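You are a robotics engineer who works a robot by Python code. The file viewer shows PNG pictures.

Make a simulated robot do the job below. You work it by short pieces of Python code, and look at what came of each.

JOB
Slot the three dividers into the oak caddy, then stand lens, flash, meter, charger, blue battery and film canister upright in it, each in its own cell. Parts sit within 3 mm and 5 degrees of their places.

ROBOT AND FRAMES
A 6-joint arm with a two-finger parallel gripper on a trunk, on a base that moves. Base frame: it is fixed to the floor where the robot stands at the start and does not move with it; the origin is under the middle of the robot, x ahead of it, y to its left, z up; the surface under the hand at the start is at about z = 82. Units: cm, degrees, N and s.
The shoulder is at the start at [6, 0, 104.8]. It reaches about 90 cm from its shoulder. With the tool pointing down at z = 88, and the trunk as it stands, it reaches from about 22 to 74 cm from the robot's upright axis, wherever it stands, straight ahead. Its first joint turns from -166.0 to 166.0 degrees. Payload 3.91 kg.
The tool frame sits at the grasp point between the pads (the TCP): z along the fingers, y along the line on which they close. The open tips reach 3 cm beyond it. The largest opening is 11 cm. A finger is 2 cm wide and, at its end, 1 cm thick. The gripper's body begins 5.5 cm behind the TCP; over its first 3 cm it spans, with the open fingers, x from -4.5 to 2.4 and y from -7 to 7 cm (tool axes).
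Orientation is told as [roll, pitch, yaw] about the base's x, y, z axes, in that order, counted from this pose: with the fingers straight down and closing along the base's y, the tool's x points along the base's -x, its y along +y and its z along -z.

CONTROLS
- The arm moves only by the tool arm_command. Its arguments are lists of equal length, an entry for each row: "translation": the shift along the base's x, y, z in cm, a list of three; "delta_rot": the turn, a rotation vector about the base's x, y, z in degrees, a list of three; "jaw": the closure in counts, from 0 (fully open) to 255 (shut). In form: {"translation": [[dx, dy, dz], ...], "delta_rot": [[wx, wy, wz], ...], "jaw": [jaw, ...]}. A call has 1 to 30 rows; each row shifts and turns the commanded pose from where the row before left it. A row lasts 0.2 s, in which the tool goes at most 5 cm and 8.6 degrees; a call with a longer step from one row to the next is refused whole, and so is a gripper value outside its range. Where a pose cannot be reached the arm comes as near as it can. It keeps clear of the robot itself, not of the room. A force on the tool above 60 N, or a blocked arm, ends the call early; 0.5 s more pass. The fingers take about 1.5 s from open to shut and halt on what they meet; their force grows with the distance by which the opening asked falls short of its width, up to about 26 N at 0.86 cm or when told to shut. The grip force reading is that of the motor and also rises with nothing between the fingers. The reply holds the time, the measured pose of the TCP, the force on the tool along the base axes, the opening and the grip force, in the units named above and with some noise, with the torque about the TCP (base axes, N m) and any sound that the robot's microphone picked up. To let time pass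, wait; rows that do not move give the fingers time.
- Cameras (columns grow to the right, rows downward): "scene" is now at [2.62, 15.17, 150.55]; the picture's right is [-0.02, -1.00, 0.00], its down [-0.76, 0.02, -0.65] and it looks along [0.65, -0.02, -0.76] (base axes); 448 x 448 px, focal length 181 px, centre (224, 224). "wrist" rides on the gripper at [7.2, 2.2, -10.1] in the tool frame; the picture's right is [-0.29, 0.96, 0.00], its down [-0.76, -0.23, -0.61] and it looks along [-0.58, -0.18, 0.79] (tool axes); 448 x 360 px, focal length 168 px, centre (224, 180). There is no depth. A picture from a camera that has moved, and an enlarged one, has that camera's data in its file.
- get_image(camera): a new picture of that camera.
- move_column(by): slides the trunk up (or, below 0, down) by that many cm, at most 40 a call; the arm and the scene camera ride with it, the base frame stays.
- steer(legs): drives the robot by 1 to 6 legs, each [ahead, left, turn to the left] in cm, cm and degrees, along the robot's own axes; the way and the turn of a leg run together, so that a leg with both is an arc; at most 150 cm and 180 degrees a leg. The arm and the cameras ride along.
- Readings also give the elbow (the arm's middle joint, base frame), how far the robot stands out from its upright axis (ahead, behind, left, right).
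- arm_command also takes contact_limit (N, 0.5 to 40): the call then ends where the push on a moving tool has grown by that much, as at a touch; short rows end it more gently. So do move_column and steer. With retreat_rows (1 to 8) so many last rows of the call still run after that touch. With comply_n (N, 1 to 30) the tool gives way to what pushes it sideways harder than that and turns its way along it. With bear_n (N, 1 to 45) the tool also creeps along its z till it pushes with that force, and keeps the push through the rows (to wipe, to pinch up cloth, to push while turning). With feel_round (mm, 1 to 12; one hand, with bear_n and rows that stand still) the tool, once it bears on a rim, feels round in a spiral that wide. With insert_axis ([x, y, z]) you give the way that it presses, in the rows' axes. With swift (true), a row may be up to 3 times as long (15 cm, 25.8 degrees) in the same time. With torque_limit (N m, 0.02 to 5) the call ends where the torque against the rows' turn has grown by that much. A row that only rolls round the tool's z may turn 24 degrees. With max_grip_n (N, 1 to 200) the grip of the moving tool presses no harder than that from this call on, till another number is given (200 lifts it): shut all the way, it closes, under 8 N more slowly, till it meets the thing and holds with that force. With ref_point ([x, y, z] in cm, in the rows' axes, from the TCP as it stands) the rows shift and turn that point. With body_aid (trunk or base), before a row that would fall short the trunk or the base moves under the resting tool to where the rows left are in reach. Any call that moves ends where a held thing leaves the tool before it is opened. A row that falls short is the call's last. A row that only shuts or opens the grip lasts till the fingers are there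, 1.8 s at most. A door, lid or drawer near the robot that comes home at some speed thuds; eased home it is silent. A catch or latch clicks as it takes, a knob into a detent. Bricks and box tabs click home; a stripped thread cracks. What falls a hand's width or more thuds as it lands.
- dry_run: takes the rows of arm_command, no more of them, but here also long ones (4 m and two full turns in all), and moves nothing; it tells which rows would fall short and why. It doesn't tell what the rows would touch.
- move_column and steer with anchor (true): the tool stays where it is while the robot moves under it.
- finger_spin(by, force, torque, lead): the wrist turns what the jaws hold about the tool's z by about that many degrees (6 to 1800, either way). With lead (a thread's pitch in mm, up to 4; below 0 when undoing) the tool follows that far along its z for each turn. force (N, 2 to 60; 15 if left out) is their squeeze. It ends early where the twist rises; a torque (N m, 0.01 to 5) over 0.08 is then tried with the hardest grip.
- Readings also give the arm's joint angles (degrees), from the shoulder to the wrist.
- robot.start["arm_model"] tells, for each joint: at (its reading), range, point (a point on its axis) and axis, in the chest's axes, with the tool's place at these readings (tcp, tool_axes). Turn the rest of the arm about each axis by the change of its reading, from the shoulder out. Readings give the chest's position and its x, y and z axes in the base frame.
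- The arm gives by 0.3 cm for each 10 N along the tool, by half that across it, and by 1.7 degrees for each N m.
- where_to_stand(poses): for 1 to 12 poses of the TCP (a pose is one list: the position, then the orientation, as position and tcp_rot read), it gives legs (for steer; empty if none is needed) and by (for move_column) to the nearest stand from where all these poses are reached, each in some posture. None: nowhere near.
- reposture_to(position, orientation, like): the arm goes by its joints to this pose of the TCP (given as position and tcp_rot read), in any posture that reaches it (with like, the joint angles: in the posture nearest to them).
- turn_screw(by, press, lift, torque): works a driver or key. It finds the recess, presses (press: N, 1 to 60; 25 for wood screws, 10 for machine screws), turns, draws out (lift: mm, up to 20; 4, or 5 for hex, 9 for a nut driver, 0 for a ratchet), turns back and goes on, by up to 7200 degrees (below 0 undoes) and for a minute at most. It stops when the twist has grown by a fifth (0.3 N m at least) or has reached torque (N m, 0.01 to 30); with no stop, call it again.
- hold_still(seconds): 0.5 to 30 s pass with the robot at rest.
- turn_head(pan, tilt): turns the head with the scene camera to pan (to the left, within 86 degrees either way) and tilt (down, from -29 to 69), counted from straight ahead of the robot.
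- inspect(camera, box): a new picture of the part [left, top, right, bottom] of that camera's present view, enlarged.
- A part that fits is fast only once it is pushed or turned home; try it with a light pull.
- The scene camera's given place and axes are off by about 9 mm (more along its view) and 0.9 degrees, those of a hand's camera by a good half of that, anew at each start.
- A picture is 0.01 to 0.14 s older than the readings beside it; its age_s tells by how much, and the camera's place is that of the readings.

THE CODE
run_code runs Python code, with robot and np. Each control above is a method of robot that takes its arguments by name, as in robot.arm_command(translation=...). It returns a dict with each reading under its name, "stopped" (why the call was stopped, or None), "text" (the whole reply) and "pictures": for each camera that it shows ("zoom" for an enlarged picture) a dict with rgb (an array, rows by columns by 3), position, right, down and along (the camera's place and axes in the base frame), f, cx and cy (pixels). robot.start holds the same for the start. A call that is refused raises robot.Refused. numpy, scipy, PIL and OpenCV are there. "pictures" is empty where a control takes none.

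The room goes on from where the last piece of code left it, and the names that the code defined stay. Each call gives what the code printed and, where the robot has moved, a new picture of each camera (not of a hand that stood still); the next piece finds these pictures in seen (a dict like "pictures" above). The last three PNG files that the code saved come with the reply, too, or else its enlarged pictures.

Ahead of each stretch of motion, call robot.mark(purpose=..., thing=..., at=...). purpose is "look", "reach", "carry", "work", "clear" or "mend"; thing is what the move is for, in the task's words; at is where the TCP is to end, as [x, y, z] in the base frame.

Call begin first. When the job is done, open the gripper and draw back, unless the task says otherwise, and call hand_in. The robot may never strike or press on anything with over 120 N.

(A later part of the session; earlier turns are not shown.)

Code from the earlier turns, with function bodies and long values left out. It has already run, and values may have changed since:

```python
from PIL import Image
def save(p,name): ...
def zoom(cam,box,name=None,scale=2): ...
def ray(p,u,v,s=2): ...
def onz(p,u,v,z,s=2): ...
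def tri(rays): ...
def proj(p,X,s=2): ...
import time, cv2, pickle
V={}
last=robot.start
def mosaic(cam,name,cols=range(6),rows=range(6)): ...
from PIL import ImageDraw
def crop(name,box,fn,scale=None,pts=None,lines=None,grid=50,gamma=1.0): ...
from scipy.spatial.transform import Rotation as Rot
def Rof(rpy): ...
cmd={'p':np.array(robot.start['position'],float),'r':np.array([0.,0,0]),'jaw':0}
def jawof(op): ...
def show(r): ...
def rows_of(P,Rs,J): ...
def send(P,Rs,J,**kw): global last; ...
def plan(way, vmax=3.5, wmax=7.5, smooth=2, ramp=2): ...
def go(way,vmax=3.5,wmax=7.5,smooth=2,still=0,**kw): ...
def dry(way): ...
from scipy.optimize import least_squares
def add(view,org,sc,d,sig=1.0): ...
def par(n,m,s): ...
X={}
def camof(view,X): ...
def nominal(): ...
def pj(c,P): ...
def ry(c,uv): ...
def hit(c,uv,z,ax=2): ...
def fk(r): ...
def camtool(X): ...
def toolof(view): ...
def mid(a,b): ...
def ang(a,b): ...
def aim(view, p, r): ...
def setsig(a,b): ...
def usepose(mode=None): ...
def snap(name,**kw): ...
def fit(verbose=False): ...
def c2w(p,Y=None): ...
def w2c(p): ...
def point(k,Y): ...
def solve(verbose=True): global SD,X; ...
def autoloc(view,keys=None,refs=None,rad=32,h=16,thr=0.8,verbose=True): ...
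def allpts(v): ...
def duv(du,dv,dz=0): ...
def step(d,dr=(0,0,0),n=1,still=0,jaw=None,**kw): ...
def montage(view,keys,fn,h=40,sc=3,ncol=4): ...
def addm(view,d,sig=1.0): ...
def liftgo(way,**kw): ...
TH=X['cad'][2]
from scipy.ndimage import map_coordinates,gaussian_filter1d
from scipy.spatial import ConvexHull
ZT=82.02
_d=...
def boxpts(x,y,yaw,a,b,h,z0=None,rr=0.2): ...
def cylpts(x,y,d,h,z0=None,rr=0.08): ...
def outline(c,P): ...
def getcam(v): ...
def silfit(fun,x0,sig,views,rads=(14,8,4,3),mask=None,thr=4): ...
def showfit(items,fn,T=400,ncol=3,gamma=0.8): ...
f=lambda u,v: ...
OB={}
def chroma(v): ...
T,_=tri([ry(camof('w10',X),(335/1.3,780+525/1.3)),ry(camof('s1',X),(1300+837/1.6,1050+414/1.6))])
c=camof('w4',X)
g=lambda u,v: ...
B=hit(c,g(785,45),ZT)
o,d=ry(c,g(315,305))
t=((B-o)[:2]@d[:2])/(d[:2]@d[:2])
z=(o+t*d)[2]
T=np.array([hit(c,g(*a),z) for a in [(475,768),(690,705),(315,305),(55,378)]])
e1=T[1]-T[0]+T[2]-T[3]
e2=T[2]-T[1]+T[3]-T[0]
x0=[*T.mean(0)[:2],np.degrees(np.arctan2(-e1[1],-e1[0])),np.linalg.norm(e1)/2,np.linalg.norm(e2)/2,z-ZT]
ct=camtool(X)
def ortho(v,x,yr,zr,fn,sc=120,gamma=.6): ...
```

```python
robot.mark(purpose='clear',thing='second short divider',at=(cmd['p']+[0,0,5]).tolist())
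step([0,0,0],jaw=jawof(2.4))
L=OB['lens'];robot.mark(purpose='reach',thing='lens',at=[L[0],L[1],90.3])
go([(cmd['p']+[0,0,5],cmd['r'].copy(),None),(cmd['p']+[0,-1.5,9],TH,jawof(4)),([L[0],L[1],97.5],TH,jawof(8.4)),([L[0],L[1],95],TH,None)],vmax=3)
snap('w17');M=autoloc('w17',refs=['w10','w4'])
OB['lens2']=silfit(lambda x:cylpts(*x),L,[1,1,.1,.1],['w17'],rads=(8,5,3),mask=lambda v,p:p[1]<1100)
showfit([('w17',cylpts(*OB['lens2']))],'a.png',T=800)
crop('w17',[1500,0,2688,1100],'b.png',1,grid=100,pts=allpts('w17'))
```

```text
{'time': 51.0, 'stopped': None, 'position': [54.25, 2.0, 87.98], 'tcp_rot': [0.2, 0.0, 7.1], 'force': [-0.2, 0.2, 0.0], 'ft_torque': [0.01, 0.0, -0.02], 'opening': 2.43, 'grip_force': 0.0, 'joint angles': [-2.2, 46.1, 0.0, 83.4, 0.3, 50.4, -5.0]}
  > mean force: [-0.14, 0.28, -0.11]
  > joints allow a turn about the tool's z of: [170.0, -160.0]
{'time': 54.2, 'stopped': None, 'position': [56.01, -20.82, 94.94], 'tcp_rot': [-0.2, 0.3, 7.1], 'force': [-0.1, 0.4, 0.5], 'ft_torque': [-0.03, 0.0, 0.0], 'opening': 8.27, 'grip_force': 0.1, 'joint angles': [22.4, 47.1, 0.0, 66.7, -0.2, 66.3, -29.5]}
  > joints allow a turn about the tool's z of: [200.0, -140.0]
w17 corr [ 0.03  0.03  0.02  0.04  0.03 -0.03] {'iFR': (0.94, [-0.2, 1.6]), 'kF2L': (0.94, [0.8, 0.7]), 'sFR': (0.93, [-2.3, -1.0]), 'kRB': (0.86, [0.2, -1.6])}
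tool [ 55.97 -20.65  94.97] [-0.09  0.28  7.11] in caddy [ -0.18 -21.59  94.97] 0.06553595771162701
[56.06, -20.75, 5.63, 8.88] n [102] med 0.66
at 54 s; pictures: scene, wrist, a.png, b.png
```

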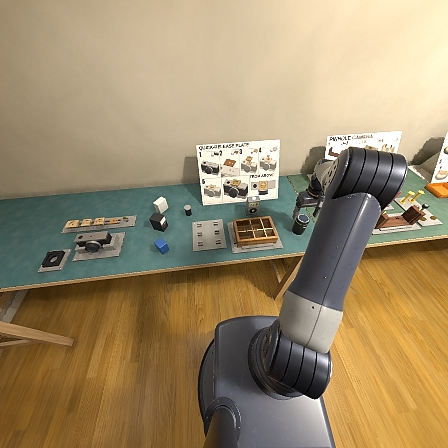

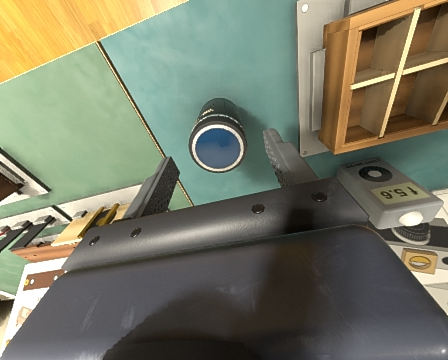

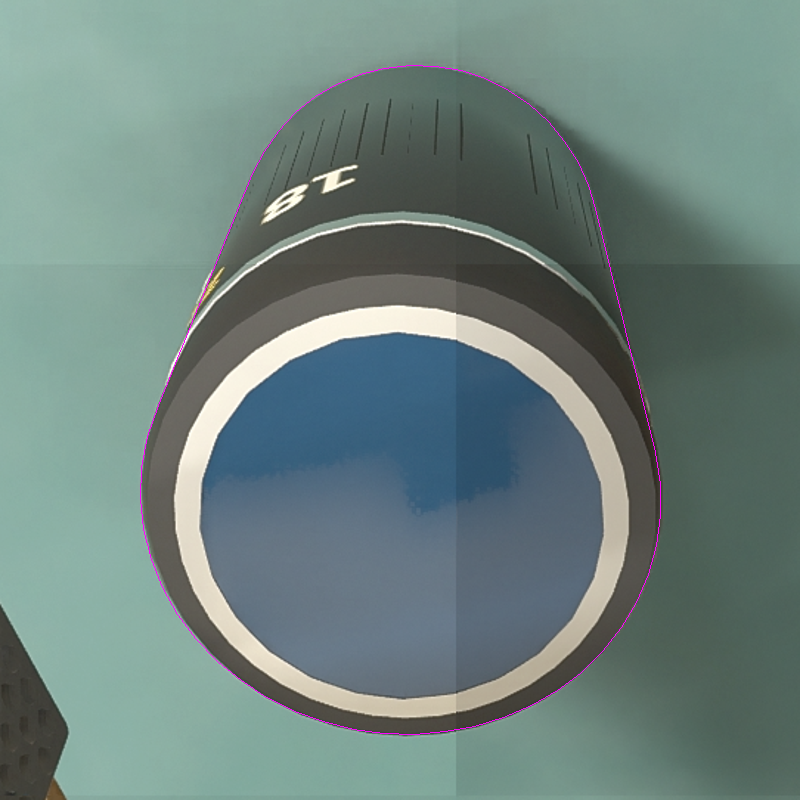

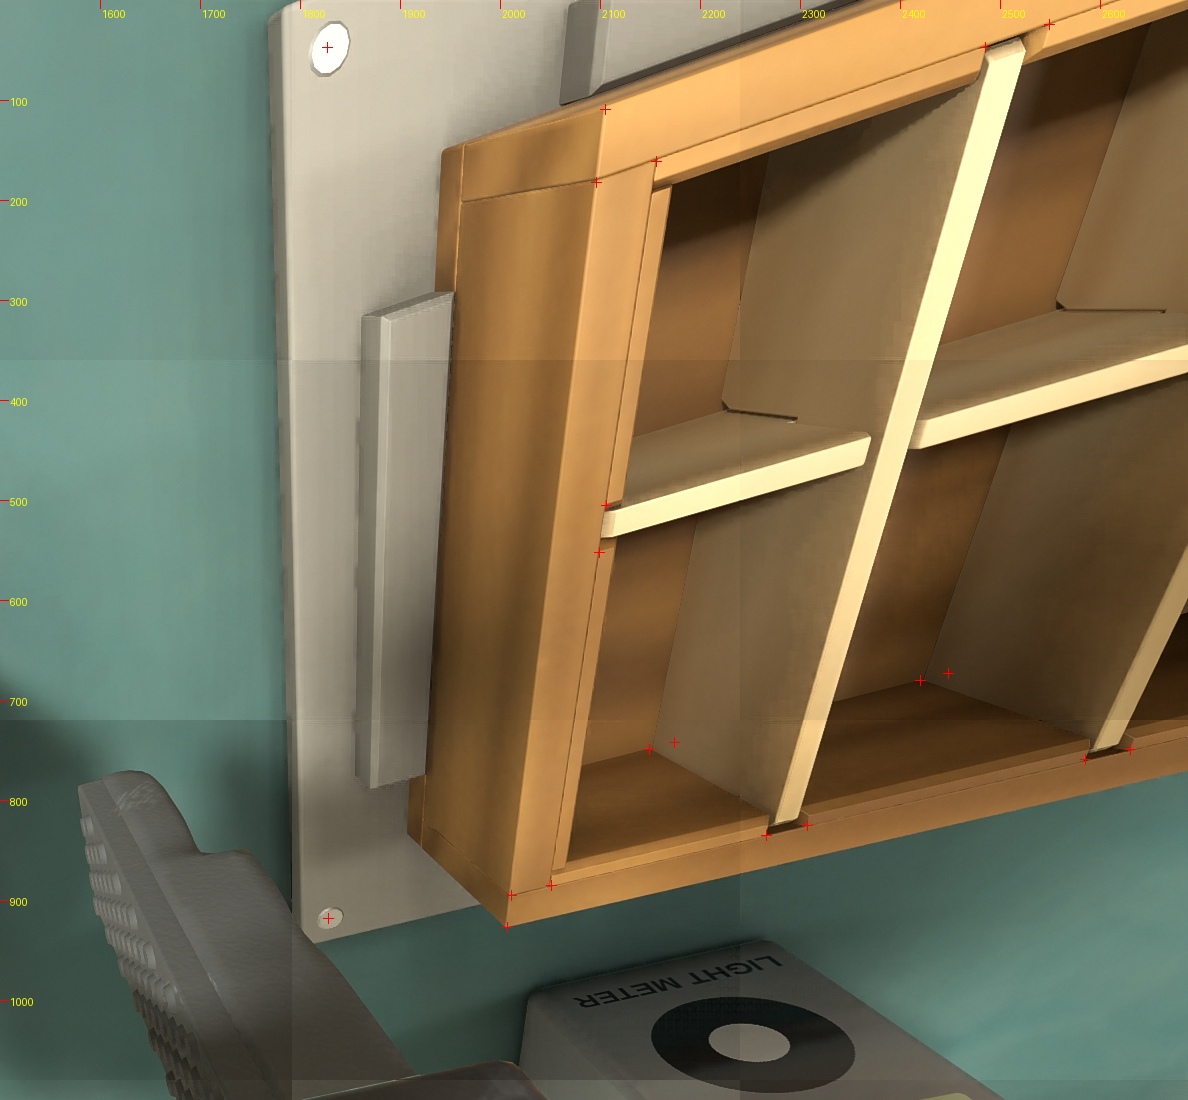

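```python
mosaic('scene','s17',cols=range(0,5),rows=range(1,4))
go([(cmd['p']+[0.03,-0.06,-4.7],TH,None)],vmax=2)
r=step([0,0,0],jaw=255)
assert 5.2<r['opening']<5.9
CELL={'lens':(2.225,4.625),'flash':(2.225,-1.4),'charger':(2.225,-6.025),'meter':(-3.215,4.625),'battery':(-3.215,-1.4),'can':(-3.215,-6.025)}
zg=r['position'][2]-ZT;print(zg)
robot.mark(purpose='carry',thing='lens',at=c2w([*CELL['lens'],83.45+zg]).tolist())
u,v=CELL['lens']
liftgo([(cmd['p']+[0,0,8],TH,None),(c2w([u+.05,v,98.3]),TH,None),(c2w([u+.05,v,96.2]),TH,None)],vmax=3)
snap('w18');M=autoloc('w18',refs=['w10','w4'])
tp,tr=toolof('w18')
def nofing(v,p,op=None):
    # true where the picture point is not hidden by the fingers or the gripper's body
    if v[0]=='s': return True
    op=V[v]['opening'];ct=camtool(X)
    if p[1]>1185-(p[0]-1400)*0.215-10: return False
    for s in(1,-1):
        P=np.array([[x,s*(op/2+y),z] for x in(-1.15,1.15) for y,z in[(-.05,3.15),(1.3,3.15),(1.65,0.3),(1.65,-4),(-.05,-4)]])
        U=pj(ct,P).astype(np.float32)
        if cv2.pointPolygonTest(cv2.convexHull(U),(float(p[0]),float(p[1])),True)>-6: return False
    return True
z0=tp[2]-zg
x=silfit(lambda x:cylpts(x[0],x[1],5.64,8.87,x[2]),[tp[0],tp[1],z0],[1,1,.03],['w18'],rads=(8,5,3),mask=nofing);print(w2c(x),CELL['lens'])
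crop('w18',[300,100,2000,1300],'a.png',0.7,grid=100,pts=allpts('w18'),lines=outline(camof('w18',X),cylpts(x[0],x[1],5.64,8.87,x[2])))
```

```text
{'time': 55.7, 'stopped': None, 'position': [56.15, -20.84, 90.35], 'tcp_rot': [-0.2, 0.2, 7.1], 'force': [-0.8, 0.1, -0.3], 'ft_torque': [-0.01, 0.03, -0.01], 'opening': 8.27, 'grip_force': 0.0, 'joint angles': [22.5, 51.1, 0.0, 68.4, -0.2, 60.6, -29.5]}
  > joints allow a turn about the tool's z of: [200.0, -140.0]
{'time': 56.9, 'stopped': None, 'position': [56.1, -20.83, 90.37], 'tcp_rot': [0.0, 0.2, 7.1], 'force': [-0.5, 0.9, 0.1], 'ft_torque': [0.02, 0.0, -0.03], 'opening': 5.67, 'grip_force': 25.6, 'joint angles': [22.6, 50.9, 0.0, 68.6, -0.1, 60.5, -29.6]}
  > mean force: [-0.04, 0.04, 0.31]
  > joints allow a turn about the tool's z of: [200.0, -140.0]
8.350000000000009
{'time': 60.4, 'stopped': None, 'position': [55.24, 5.7, 96.25], 'tcp_rot': [-0.1, 0.2, 7.1], 'force': [0.2, -0.5, -3.0], 'ft_torque': [0.0, -0.01, -0.03], 'opening': 5.67, 'grip_force': 25.3, 'joint angles': [-6.6, 39.6, 0.0, 77.6, -0.1, 62.8, -0.5]}
  > joints allow a turn about the tool's z of: [170.0, -170.0]
w18 corr [-0.02  0.06 -0.03  0.04  0.05  0.16] {'cFR': (0.83, [0.8, 0.2]), 'jFR': (0.8, [0.4, -0.3]), 'iFR': (0.96, [0.2, -0.3]), 'kRF': (0.95, [-0.5, 0.5]), 'kRB': (0.94, [0.0, 1.2]), 'kF2R': (0.98, [0.4, -0.2]), 'iBR': (0.87, [0.2, -0.1]), 'kF1R': (0.95, [0.4, -0.2]), 'iFL': (0.94, [-0.9, -0.0]), 'jFL': (0.9, [0.2, -1.0]), 'sFR': (0.93, [-2.1, -2.9]), 'kF1L': (0.89, [-5.4, 2.4]), 'kLF': (0.95, [-0.4, 0.1]), 'kLB': (0.89, [0.2, 0.0])}
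tool [55.1   5.87 96.19] [-0.07  0.15  7.23] in caddy [ 2.2   4.83 96.19] 0.18548621332818183
[55.16, 5.85, 87.87] n [63] med 0.68
[ 2.27  4.81 87.87] (2.225, 4.625)
at 60 s; pictures: scene, wrist, a.png
```

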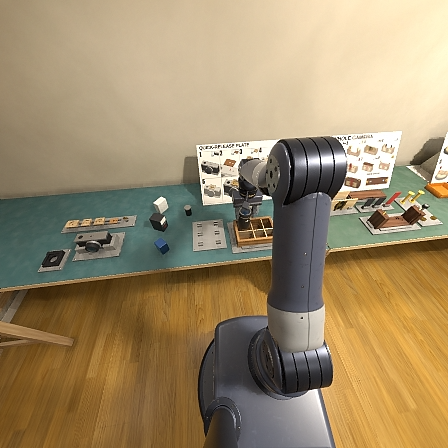

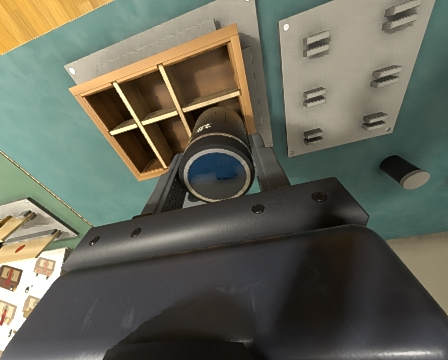

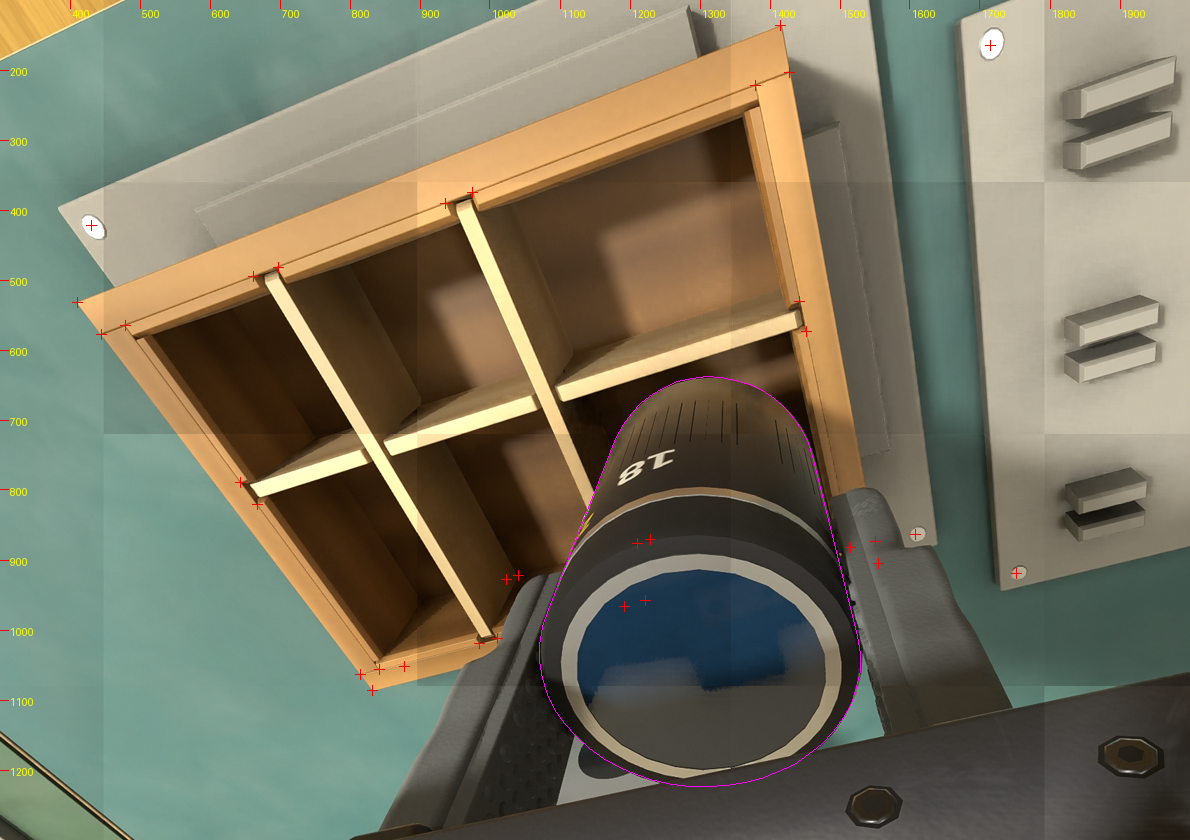

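```python
def lower(du,dv,depth,dyaw=0,lim=6):
    p0=cmd['p']+duv(du,dv,0);r0=cmd['r']+[0,0,dyaw]
    ds=[0.25,0.6]+list(np.linspace(1.05,depth-0.55,max(2,int(np.ceil((depth-1.6)/0.5))+1)))+[depth-0.22,depth]
    P=[p0+[0,0,-d] for d in ds]
    return send(P,[r0]*len(P),[cmd['jaw']]*len(P),contact_limit=lim)
r=lower(-0.02,-0.17,4.5)
snap('w19');M=autoloc('w19',refs=['w10','w4'])
tp,tr=toolof('w19')
x=silfit(lambda x:cylpts(x[0],x[1],5.64,8.87,x[2]),[tp[0],tp[1],tp[2]-zg],[1,1,.03],['w19'],rads=(8,5,3),mask=nofing);print(w2c(x),CELL['lens'])
crop('w19',[100,100,1900,1300],'a.png',0.6,grid=100,pts=allpts('w19'),lines=outline(camof('w19',X),cylpts(x[0],x[1],5.64,8.87,x[2])))
OB['can']=silfit(lambda x:cylpts(*x),OB['can'],[1,1,1,1],['s16','w18'],rads=(8,5,3))
showfit([('w18',cylpts(*OB['can'])),('s17',boxpts(*OB['meter'],rr=.3))],'b.png',T=500)
zoom('scene',[150,240,350,440],'c.png');
c=camof('s17',X);print([hit(c,np.array(a)*6,82) for a in[(0,289),(140,271),(325,251)]],hit(c,(250*6,316*6),86))
```

```text
{'time': 63.5, 'stopped': "stopped in row 11: the force on the tool changed by as much as was asked; the commanded pose now lies on the row's line, as far along as the tool got", 'position': [55.11, 5.46, 91.91], 'tcp_rot': [-0.1, 0.3, 7.1], 'force': [-0.2, 0.2, -3.1], 'ft_torque': [-0.01, -0.01, 0.03], 'opening': 5.67, 'grip_force': 25.8, 'joint angles': [-6.4, 43.3, 0.0, 79.8, -0.1, 57.0, -0.7]}
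  > joints allow a turn about the tool's z of: [170.0, -170.0]
  > stopped in row 11: the force on the tool changed by as much as was asked; the commanded pose now lies on the row's line, as far along as the tool got
w19 corr [-0.04  0.08  0.04  0.01  0.01  0.14] {'cFR': (0.87, [1.1, 0.5]), 'iFR': (0.97, [0.2, -0.2]), 'kRF': (0.98, [0.3, 0.4]), 'kRB': (0.87, [-0.3, 1.5]), 'kF2R': (0.98, [0.4, -0.4]), 'iBR': (0.85, [-0.2, 0.3]), 'kF1R': (0.96, [0.0, -0.4]), 'iFL': (0.95, [-1.0, -0.2]), 'jFL': (0.9, [0.4, -1.7]), 'sFR': (0.97, [-3.0, -3.6]), 'kLF': (0.95, [-0.3, 0.5]), 'kLB': (0.86, [0.1, 0.8])}
tool [54.98  5.66 91.94] [-0.03  0.22  7.23] in caddy [ 2.07  4.64 91.94] 0.18791752580131416
[54.97, 5.68, 83.46] n [42] med 0.81
[ 2.05  4.66 83.46] (2.225, 4.625)
[67.4, 33.04, 3.08, 5.24] n [30, 60] med 0.31
[array([ 28.72, 101.41,  82.  ]), array([35.7 , 49.42, 82.  ]), array([ 44.47, -29.91,  82.  ])] [17.48  6.41 86.  ]
at 63 s; pictures: scene, wrist, a.png, b.png, c.png
```

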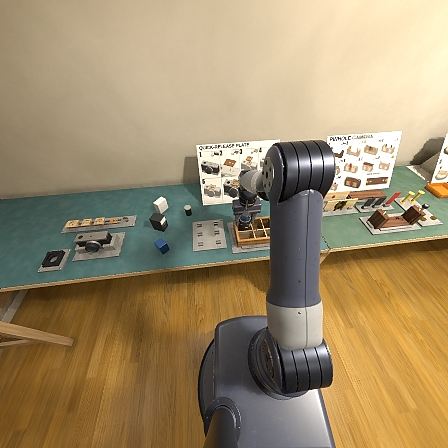

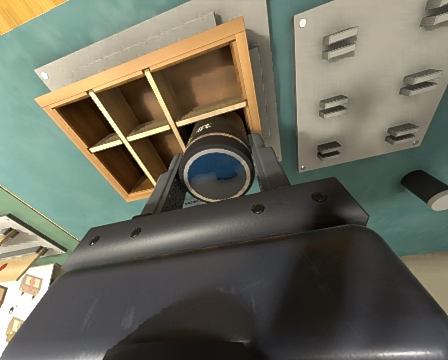

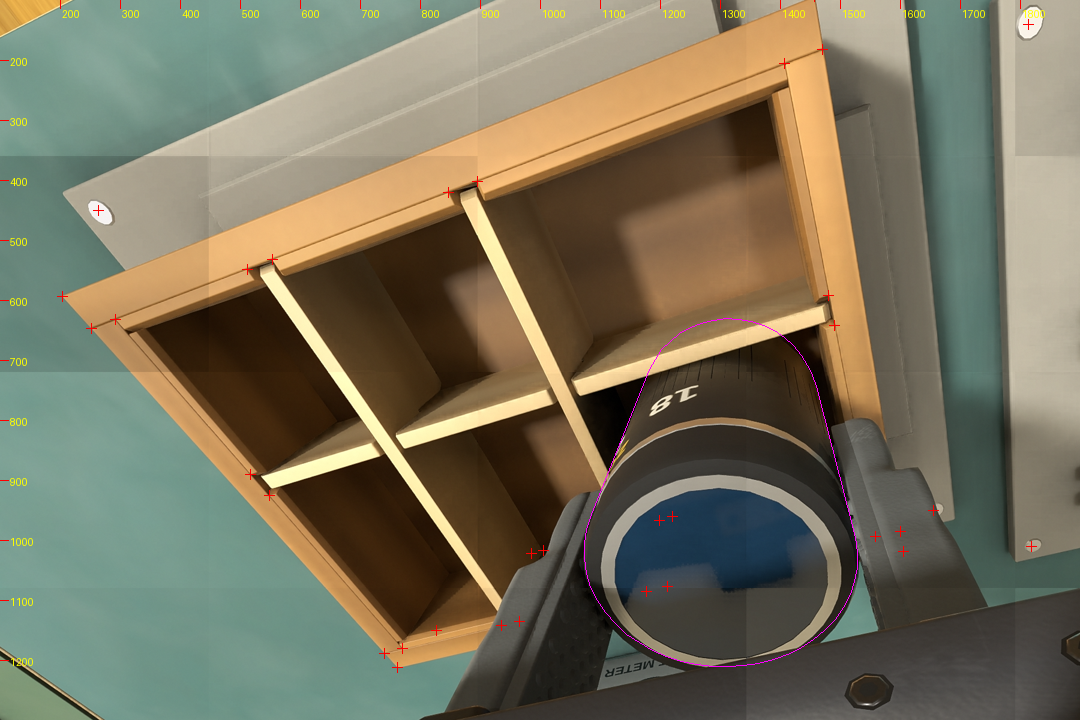

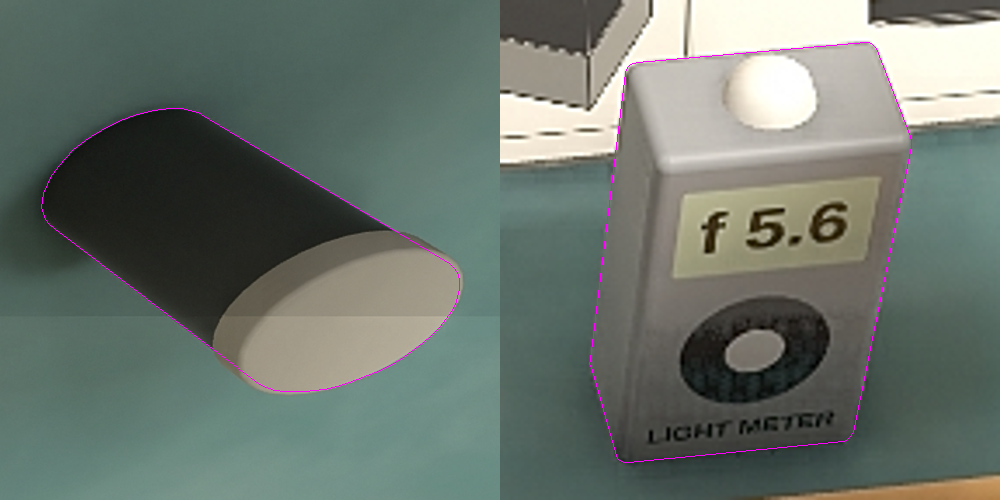

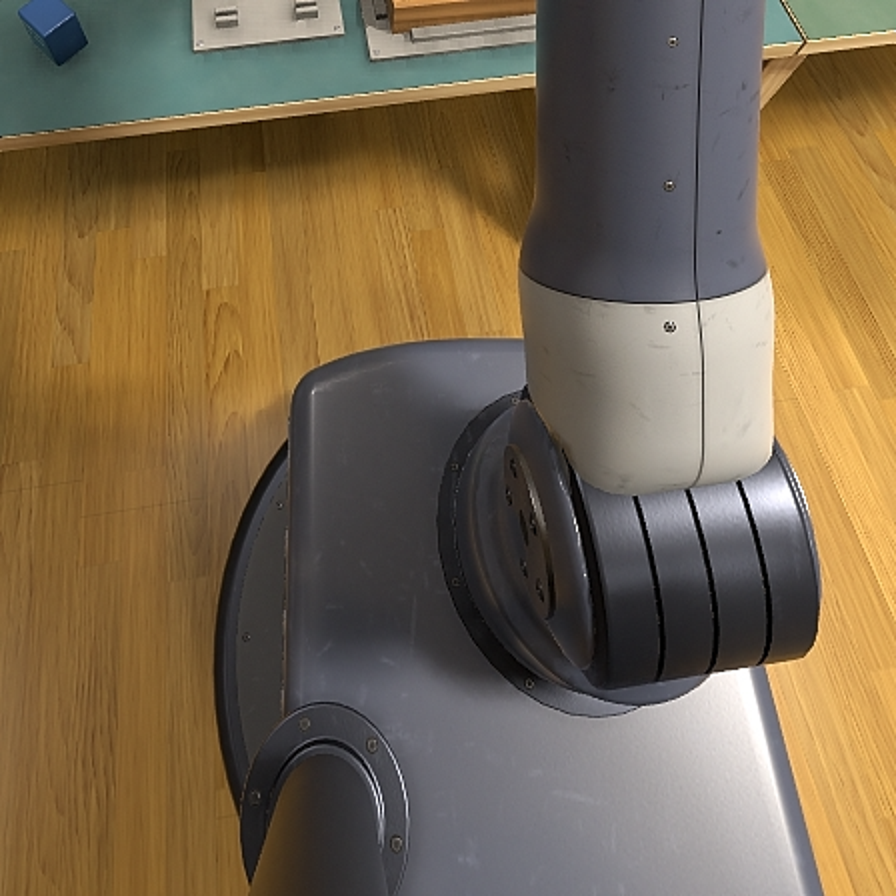

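```python
cmd['r']=np.array([0,0,TH])
p=cmd['p']+duv(0.08,0,-0.1)
robot.mark(purpose='clear',thing='lens',at=(p+[0,0,6]).tolist())
send([p,p],[cmd['r']]*2,[255,jawof(8.2)])
go([(cmd['p']+[0,0,6],TH,None)],vmax=3)
snap('w20');M=autoloc('w20',refs=['w10','w4'])
x=silfit(lambda x:cylpts(x[0],x[1],5.64,8.87,x[2]),c2w([*CELL['lens'],83.45]),[1,1,.03],['w20'],rads=(8,5,3),mask=lambda v,p:nofing(v,p) and p[1]>700);print(w2c(x),CELL['lens'])
showfit([('w20',cylpts(x[0],x[1],5.64,8.87,x[2]))],'a.png',T=700)
F=OB['flash'];robot.mark(purpose='reach',thing='flash',at=[F[0],F[1],89.7])
pre=last
last=robot.steer(legs=[[9,22,0]]);show(last);print(last['text'])
mosaic('scene','s21',cols=range(1,5),rows=range(2,4))
crop('s21',[1050,1150,2150,1750],'b.png',1.1,pts=allpts('s21'))
```

```text
{'time': 64.3, 'stopped': None, 'position': [55.22, 5.58, 91.94], 'tcp_rot': [-0.1, 0.3, 7.1], 'force': [-0.5, -0.4, -0.4], 'ft_torque': [0.02, 0.0, -0.02], 'opening': 8.16, 'grip_force': 0.1, 'joint angles': [-6.5, 43.5, 0.0, 79.5, -0.1, 57.1, -0.6]}
  > joints allow a turn about the tool's z of: [170.0, -170.0]
{'time': 65.6, 'stopped': None, 'position': [55.1, 5.6, 97.76], 'tcp_rot': [-0.1, 0.3, 7.1], 'force': [-0.4, 0.1, 0.2], 'ft_torque': [0.02, 0.0, 0.05], 'opening': 8.16, 'grip_force': 0.1, 'joint angles': [-6.4, 38.2, 0.0, 76.8, -0.1, 65.2, -0.7]}
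  > joints allow a turn about the tool's z of: [170.0, -170.0]
w20 corr [-0.02  0.03 -0.02 -0.    0.04  0.07] {'cFR': (0.8, [1.2, 0.6]), 'iFR': (0.96, [0.2, -0.2]), 'kRF': (0.96, [-0.5, 0.1]), 'kF2R': (0.96, [1.4, -0.3]), 'iBR': (0.9, [-0.0, 0.2]), 'kF1R': (0.93, [1.8, -0.6]), 'iFL': (0.95, [-0.9, 0.1]), 'jFL': (0.91, [0.0, -0.9]), 'sFR': (0.96, [-1.9, -2.5]), 'kRB': (0.96, [-0.0, 1.0]), 'kF1L': (0.85, [-5.9, 2.5]), 'kLF': (0.94, [-0.5, 0.2]), 'kLB': (0.9, [0.1, 0.1]), 'iBL': (0.94, [0.1, -0.3])}
tool [55.03  5.66 97.81] [-0.12  0.28  7.24] in caddy [ 2.11  4.64 97.81] 0.1928192523483485
[55.02, 5.73, 83.38] n [53] med 0.79
[ 2.12  4.7  83.38] (2.225, 4.625)
{'time': 67.6, 'stopped': None, 'position': [64.27, 28.01, 97.7], 'tcp_rot': [-0.1, 0.3, 7.1], 'force': [-0.3, 0.3, 0.0], 'ft_torque': [-0.02, -0.04, 0.01], 'opening': 8.16, 'grip_force': 0.1, 'joint angles': [-6.5, 38.3, 0.0, 76.7, -0.1, 65.2, -0.6]}
time: 67.6
position: [64.27, 28.01, 97.7]
tcp_rot: [-0.1, 0.3, 7.1]
force: [-0.3, 0.3, 0.0]
ft_torque: [-0.02, -0.04, 0.01]
opening: 8.16
grip_force: 0.1
joint angles: [-6.5, 38.3, 0.0, 76.7, -0.1, 65.2, -0.6]
elbow: [35.2, 24.64, 135.39]
trunk travel left (down, up): [-48.8, 10.2]
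robot x, y, heading: [8.72, 22.37, 0.1]
stands out: [59.8, 29.6, 29.6, 29.6]
chest position: [9.08, 22.39, 104.76]
chest axes: [[1.0, 0.0, -0.0009], [0.0, 1.0, -0.0007], [0.0009, 0.0007, 1.0]]
head pan, tilt: [-1.4, 49.5]
at 68 s; pictures: scene, wrist, a.png, b.png
```

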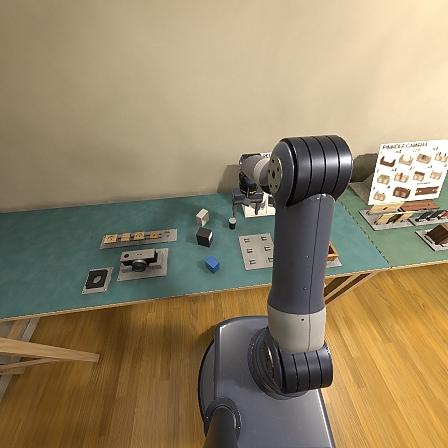

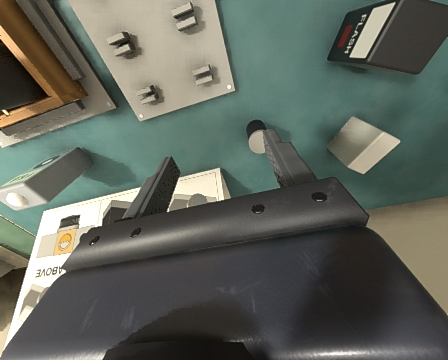

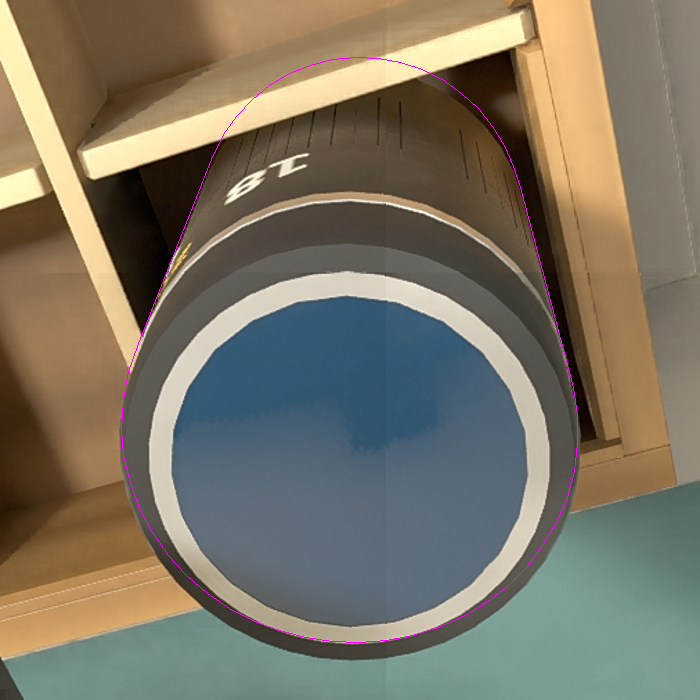

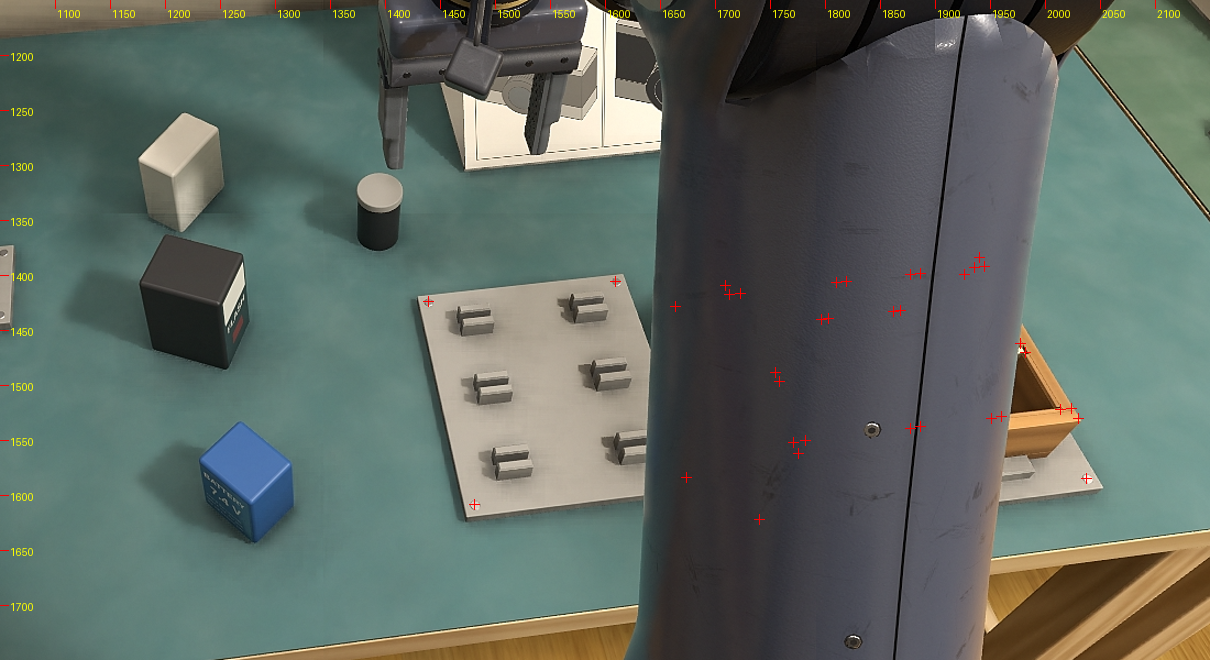

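```python
cmd['p']=cmd['p']+np.array(last['position'])-np.array(pre['position']);print(cmd)
snap('w21');M=autoloc('w21')
for n in ['flash','charger','battery']:
    vs=['s16','w0','s21']+(['w21'] if n!='battery' else [])
    OB[n]=silfit(lambda x:boxpts(*x),OB[n],[1,1,10,1,1,1],[chroma(v) if n!='flash' else v for v in vs],rads=(5,3))
showfit([(v,boxpts(*OB[n])) for v,n in [('s21','flash'),('s21','charger'),('s21','battery'),('w21','flash'),('w21','charger'),('w21','meter')]],'a.png')
F=OB['flash'];yf=F[2]+90
go([([F[0],F[1],97.5],yf,None),([F[0],F[1],94],yf,None)],vmax=3)
snap('w22');tp,tr=toolof('w22');print(tp,tr)
x=silfit(lambda x:boxpts(*x),F,[1,1,5,.03,.03,.03],['w22'],rads=(10,5,3),mask=nofing)
showfit([('w22',boxpts(*x))],'b.png',T=700)
print(aim('w22',[x[0],x[1],89.75],x[2]+90),cmd)
```

```text
{'p': array([64.36, 27.88, 97.75]), 'r': array([0.  , 0.  , 7.04]), 'jaw': 65}
w21 corr [-0.06  0.01  0.01 -0.   -0.   -0.03] {'rBL': (0.95, [0.3, -0.2]), 'rBR': (0.95, [-0.2, 0.9]), 'sBL': (0.87, [-0.5, 0.3]), 'iBL': (0.9, [0.3, -0.8])}
tool [64.15 28.03 97.75] [-0.14  0.24  7.06] in caddy [13.91 25.71 97.75] 0.016775009750070957
[58.75, 45.67, -108.46, 5.69, 4.47, 7.58] n [55, 70, 60, 120] med 0.62
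[70.97, 47.47, -122.21, 3.27, 5.67, 6.49] n [48, 63, 49, 97] med 0.48
[45.99, 41.86, -131.98, 4.48, 3.64, 5.44] n [47, 72, 50] med 0.78
{'time': 70.0, 'stopped': None, 'position': [58.57, 45.73, 94.14], 'tcp_rot': [0.0, 0.4, -18.3], 'force': [-0.9, -0.1, 0.1], 'ft_torque': [0.03, -0.02, 0.04], 'opening': 8.16, 'grip_force': 0.1, 'joint angles': [-28.1, 41.4, 0.0, 78.7, 0.3, 60.1, 46.3]}
  > joints allow a turn about the tool's z of: [120.0, -220.0]
[58.5  45.8  94.11] [ -0.01   0.33 -18.31]
[58.59, 45.73, -108.63, 5.61, 4.37, 7.79] n [111] med 0.21
(array([58.84, 45.6 , 89.64]), array([  0.01,  -0.33, -18.79])) {'p': array([58.75, 45.67, 94.  ]), 'r': array([  0.  ,   0.  , -18.46]), 'jaw': 65}
at 70 s; pictures: scene, wrist, a.png, b.png
```

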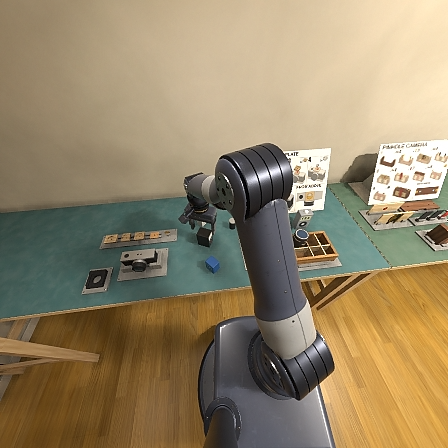

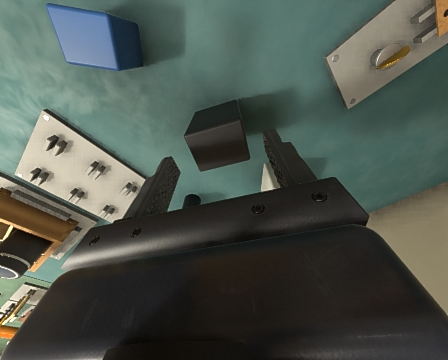

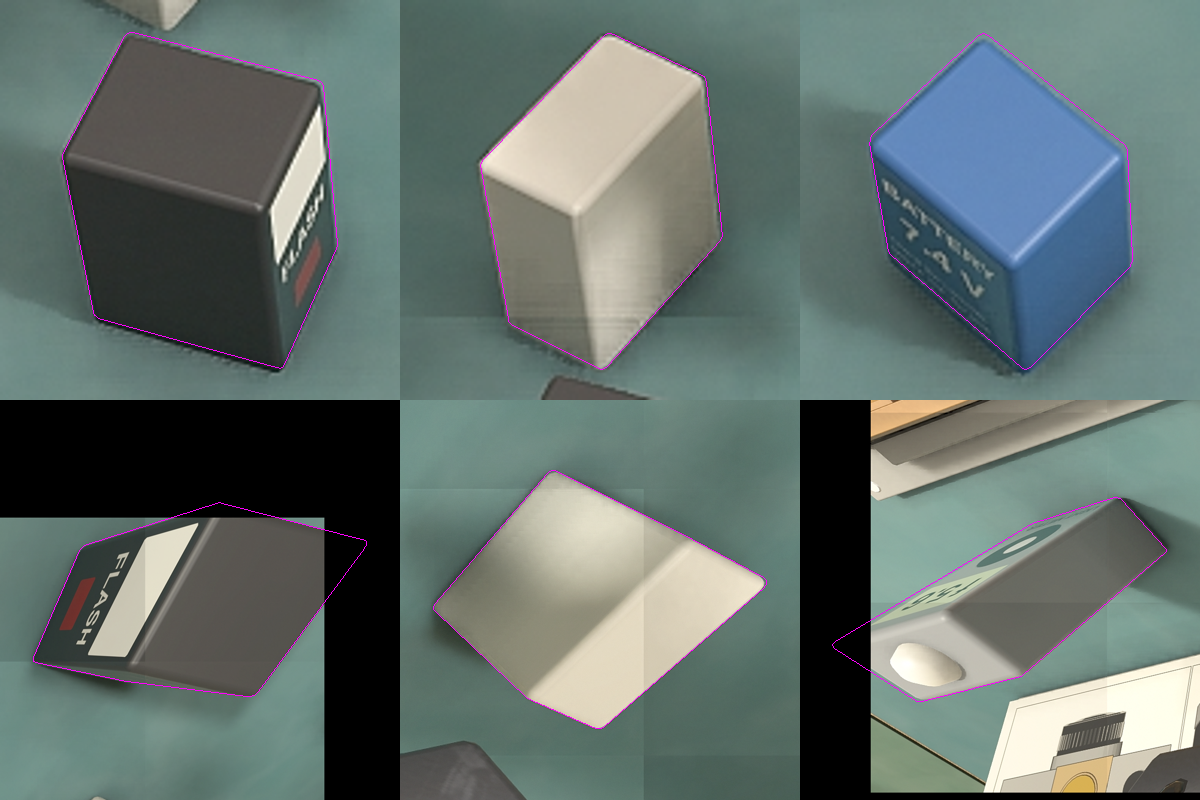

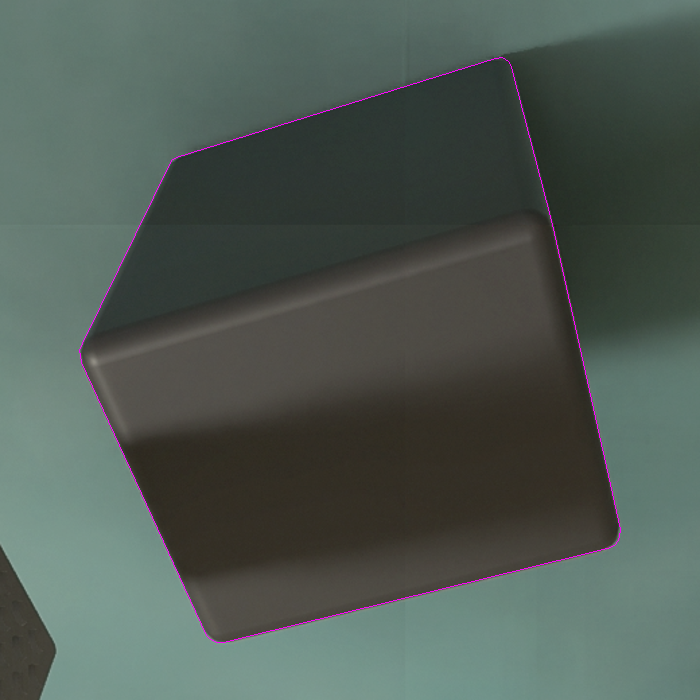

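```python
OB['flash']=x.copy()
go([([58.76,45.62,89.75],[0,-0.1,-18.6],None)],vmax=2)
r=step([0,0,0],jaw=255)
assert 5.2<r['opening']<5.9
zg=r['position'][2]-ZT;print(zg)
u,v=CELL['flash']
robot.mark(purpose='carry',thing='flash',at=c2w([u,v,83.45+zg]).tolist())
liftgo([(np.r_[cmd['p'][:2],96],cmd['r'].copy(),None),([57.5,25,102.8],-48,None),(c2w([u+.05,v-.1,102.8]),TH-90,None),(c2w([u+.05,v-.1,87.9+zg]),TH-90,None)],vmax=3.3)
snap('w23');M=autoloc('w23',refs=['w10','w4'])
def heldbox(v,dims,yaw,rr=0.2,ch=False,rads=(10,5,3),mask=None):
    tp,tr=toolof(v)
    x=silfit(lambda x:boxpts(*x[:3],*dims,z0=x[3],rr=rr),[tp[0],tp[1],yaw,tp[2]-zg],[1,1,2,.03],[chroma(v) if ch else v],rads=rads,mask=mask or nofing)
    print('held',w2c([x[0],x[1],x[3]]),x[2]-TH,'rel',w2c([x[0],x[1],x[3]])-w2c(tp));return boxpts(*x[:3],*dims,z0=x[3],rr=rr)
P=heldbox('w23',OB['flash'][3:],TH)
crop('w23',[400,0,2100,1300],'a.png',0.7,grid=100,pts=allpts('w23'),lines=outline(camof('w23',X),P))
mosaic('scene','s23',cols=range(3,5),rows=range(2,4))
crop('s23',[1640,1250,2080,1650],'b.png',2.4,pts=allpts('s23'),lines=outline(camof('s23',X),P))
```

```text
{'time': 71.4, 'stopped': None, 'position': [58.37, 45.73, 89.85], 'tcp_rot': [0.0, 0.4, -18.3], 'force': [-0.1, 0.4, -0.9], 'ft_torque': [-0.01, 0.02, 0.02], 'opening': 8.16, 'grip_force': 0.0, 'joint angles': [-28.1, 45.5, 0.0, 80.4, 0.3, 54.3, 46.2]}
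  > joints allow a turn about the tool's z of: [120.0, -220.0]
{'time': 72.6, 'stopped': None, 'position': [58.36, 45.75, 89.86], 'tcp_rot': [0.1, -0.1, -18.4], 'force': [0.5, -0.1, -0.2], 'ft_torque': [0.03, -0.06, 0.0], 'opening': 5.66, 'grip_force': 26.3, 'joint angles': [-28.3, 45.4, 0.0, 80.6, -0.1, 53.9, 46.6]}
  > mean force: [-0.15, 0.07, 0.18]
  > joints allow a turn about the tool's z of: [120.0, -220.0]
7.840000000000003
{'time': 77.3, 'stopped': None, 'position': [55.77, -0.44, 95.78], 'tcp_rot': [-0.5, 0.2, -82.7], 'force': [0.7, 0.7, -1.5], 'ft_torque': [0.03, 0.02, -0.03], 'opening': 5.66, 'grip_force': 26.1, 'joint angles': [29.2, 36.4, 0.0, 84.0, 0.0, 59.9, 53.5]}
  > joints allow a turn about the tool's z of: [120.0, -220.0]
w23 corr [-0.02  0.11  0.13 -0.01 -0.02  0.3 ] {'kRF': (0.84, [1.1, 0.2]), 'kF2L': (0.89, [0.4, 1.8]), 'kF1L': (0.93, [1.0, 1.5]), 'iFL': (0.92, [0.2, -0.9]), 'sFL': (0.86, [1.8, -0.4]), 'kLF': (0.95, [-1.2, -0.6]), 'kLB': (0.93, [-1.3, -0.5]), 'iBL': (0.87, [-3.8, 1.0])}
tool [55.77 -0.27 95.9 ] [ -0.36   0.14 -82.44] in caddy [ 2.12 -1.34 95.9 ] -89.48201713171588
[55.81, -0.4, 7.67, 88.13] n [83] med 0.32
held [ 2.14 -1.47 88.13] 0.6217539844351965 rel [ 0.02 -0.13 -7.77]
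at 77 s; pictures: scene, wrist, a.png, b.png
```

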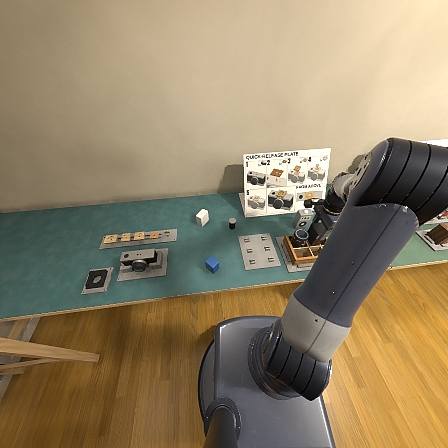

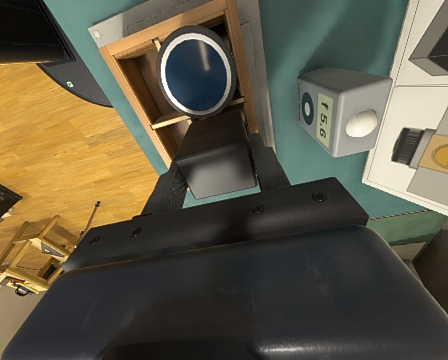

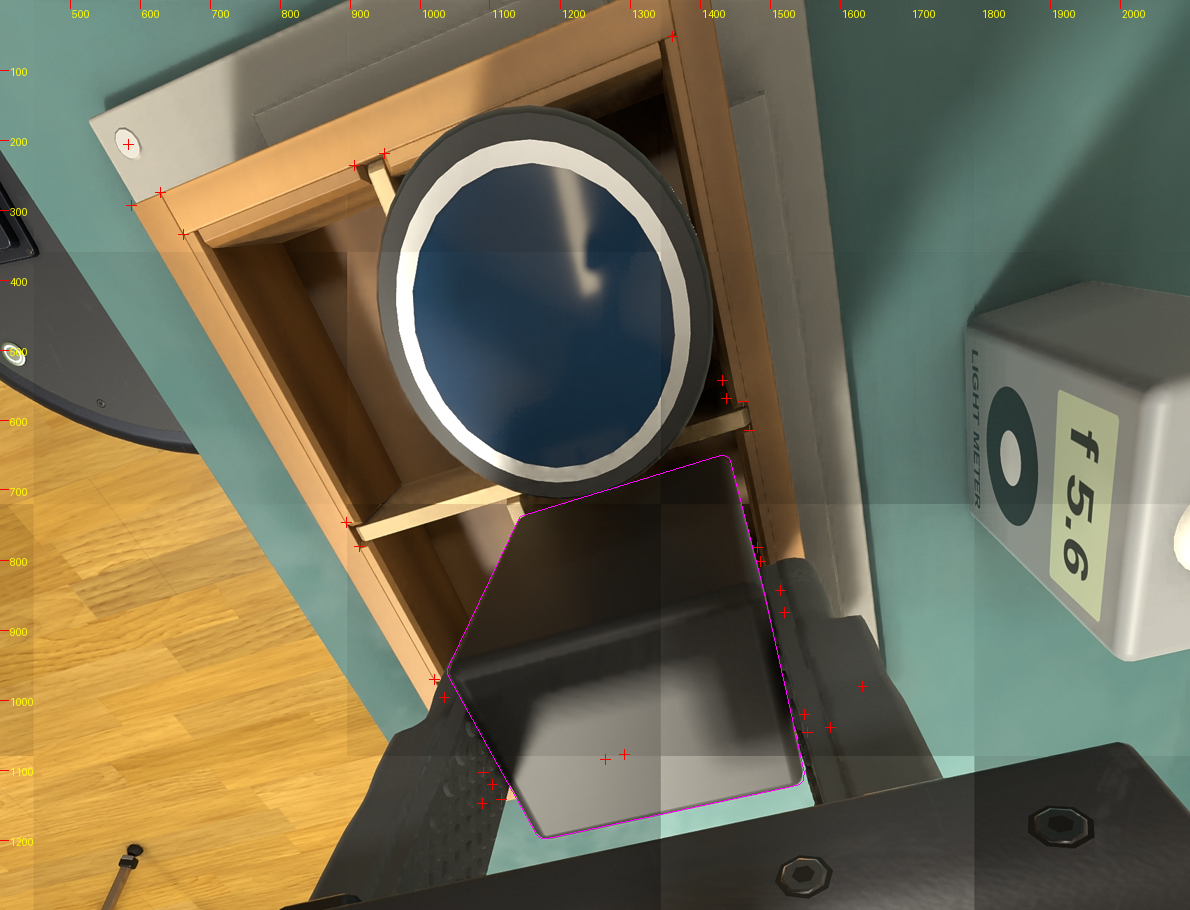

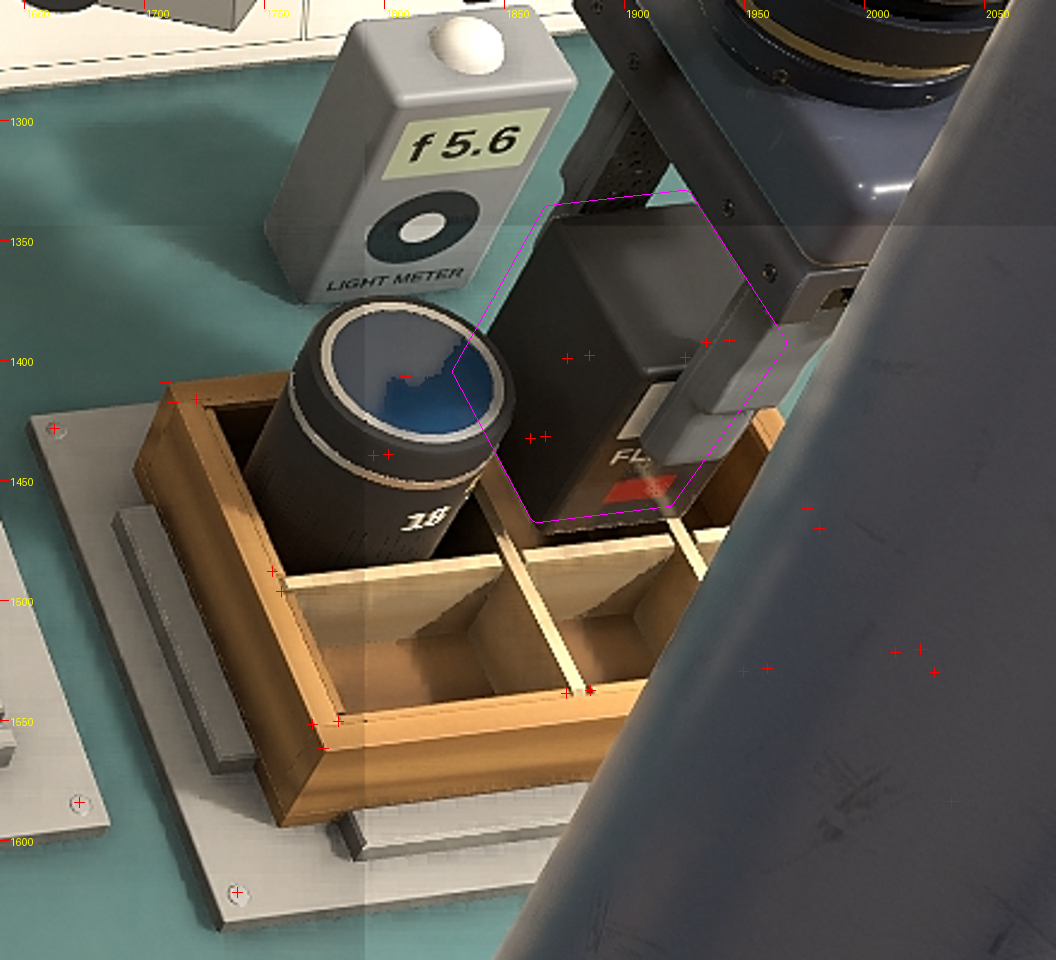

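```python
montage('w23',['sFL','cFL','jFL','iFL','kLF','kLB','iBL','kF1L','kF1R','kF2L','kB1L','kB1R'],'a.png')
montage('s23',['sFL','sBL','rFR','rBR','rFL','rBL','cFL','cBL'],'b.png',h=20,sc=6)
```

```text
at 77 s; pictures: a.png, b.png
```

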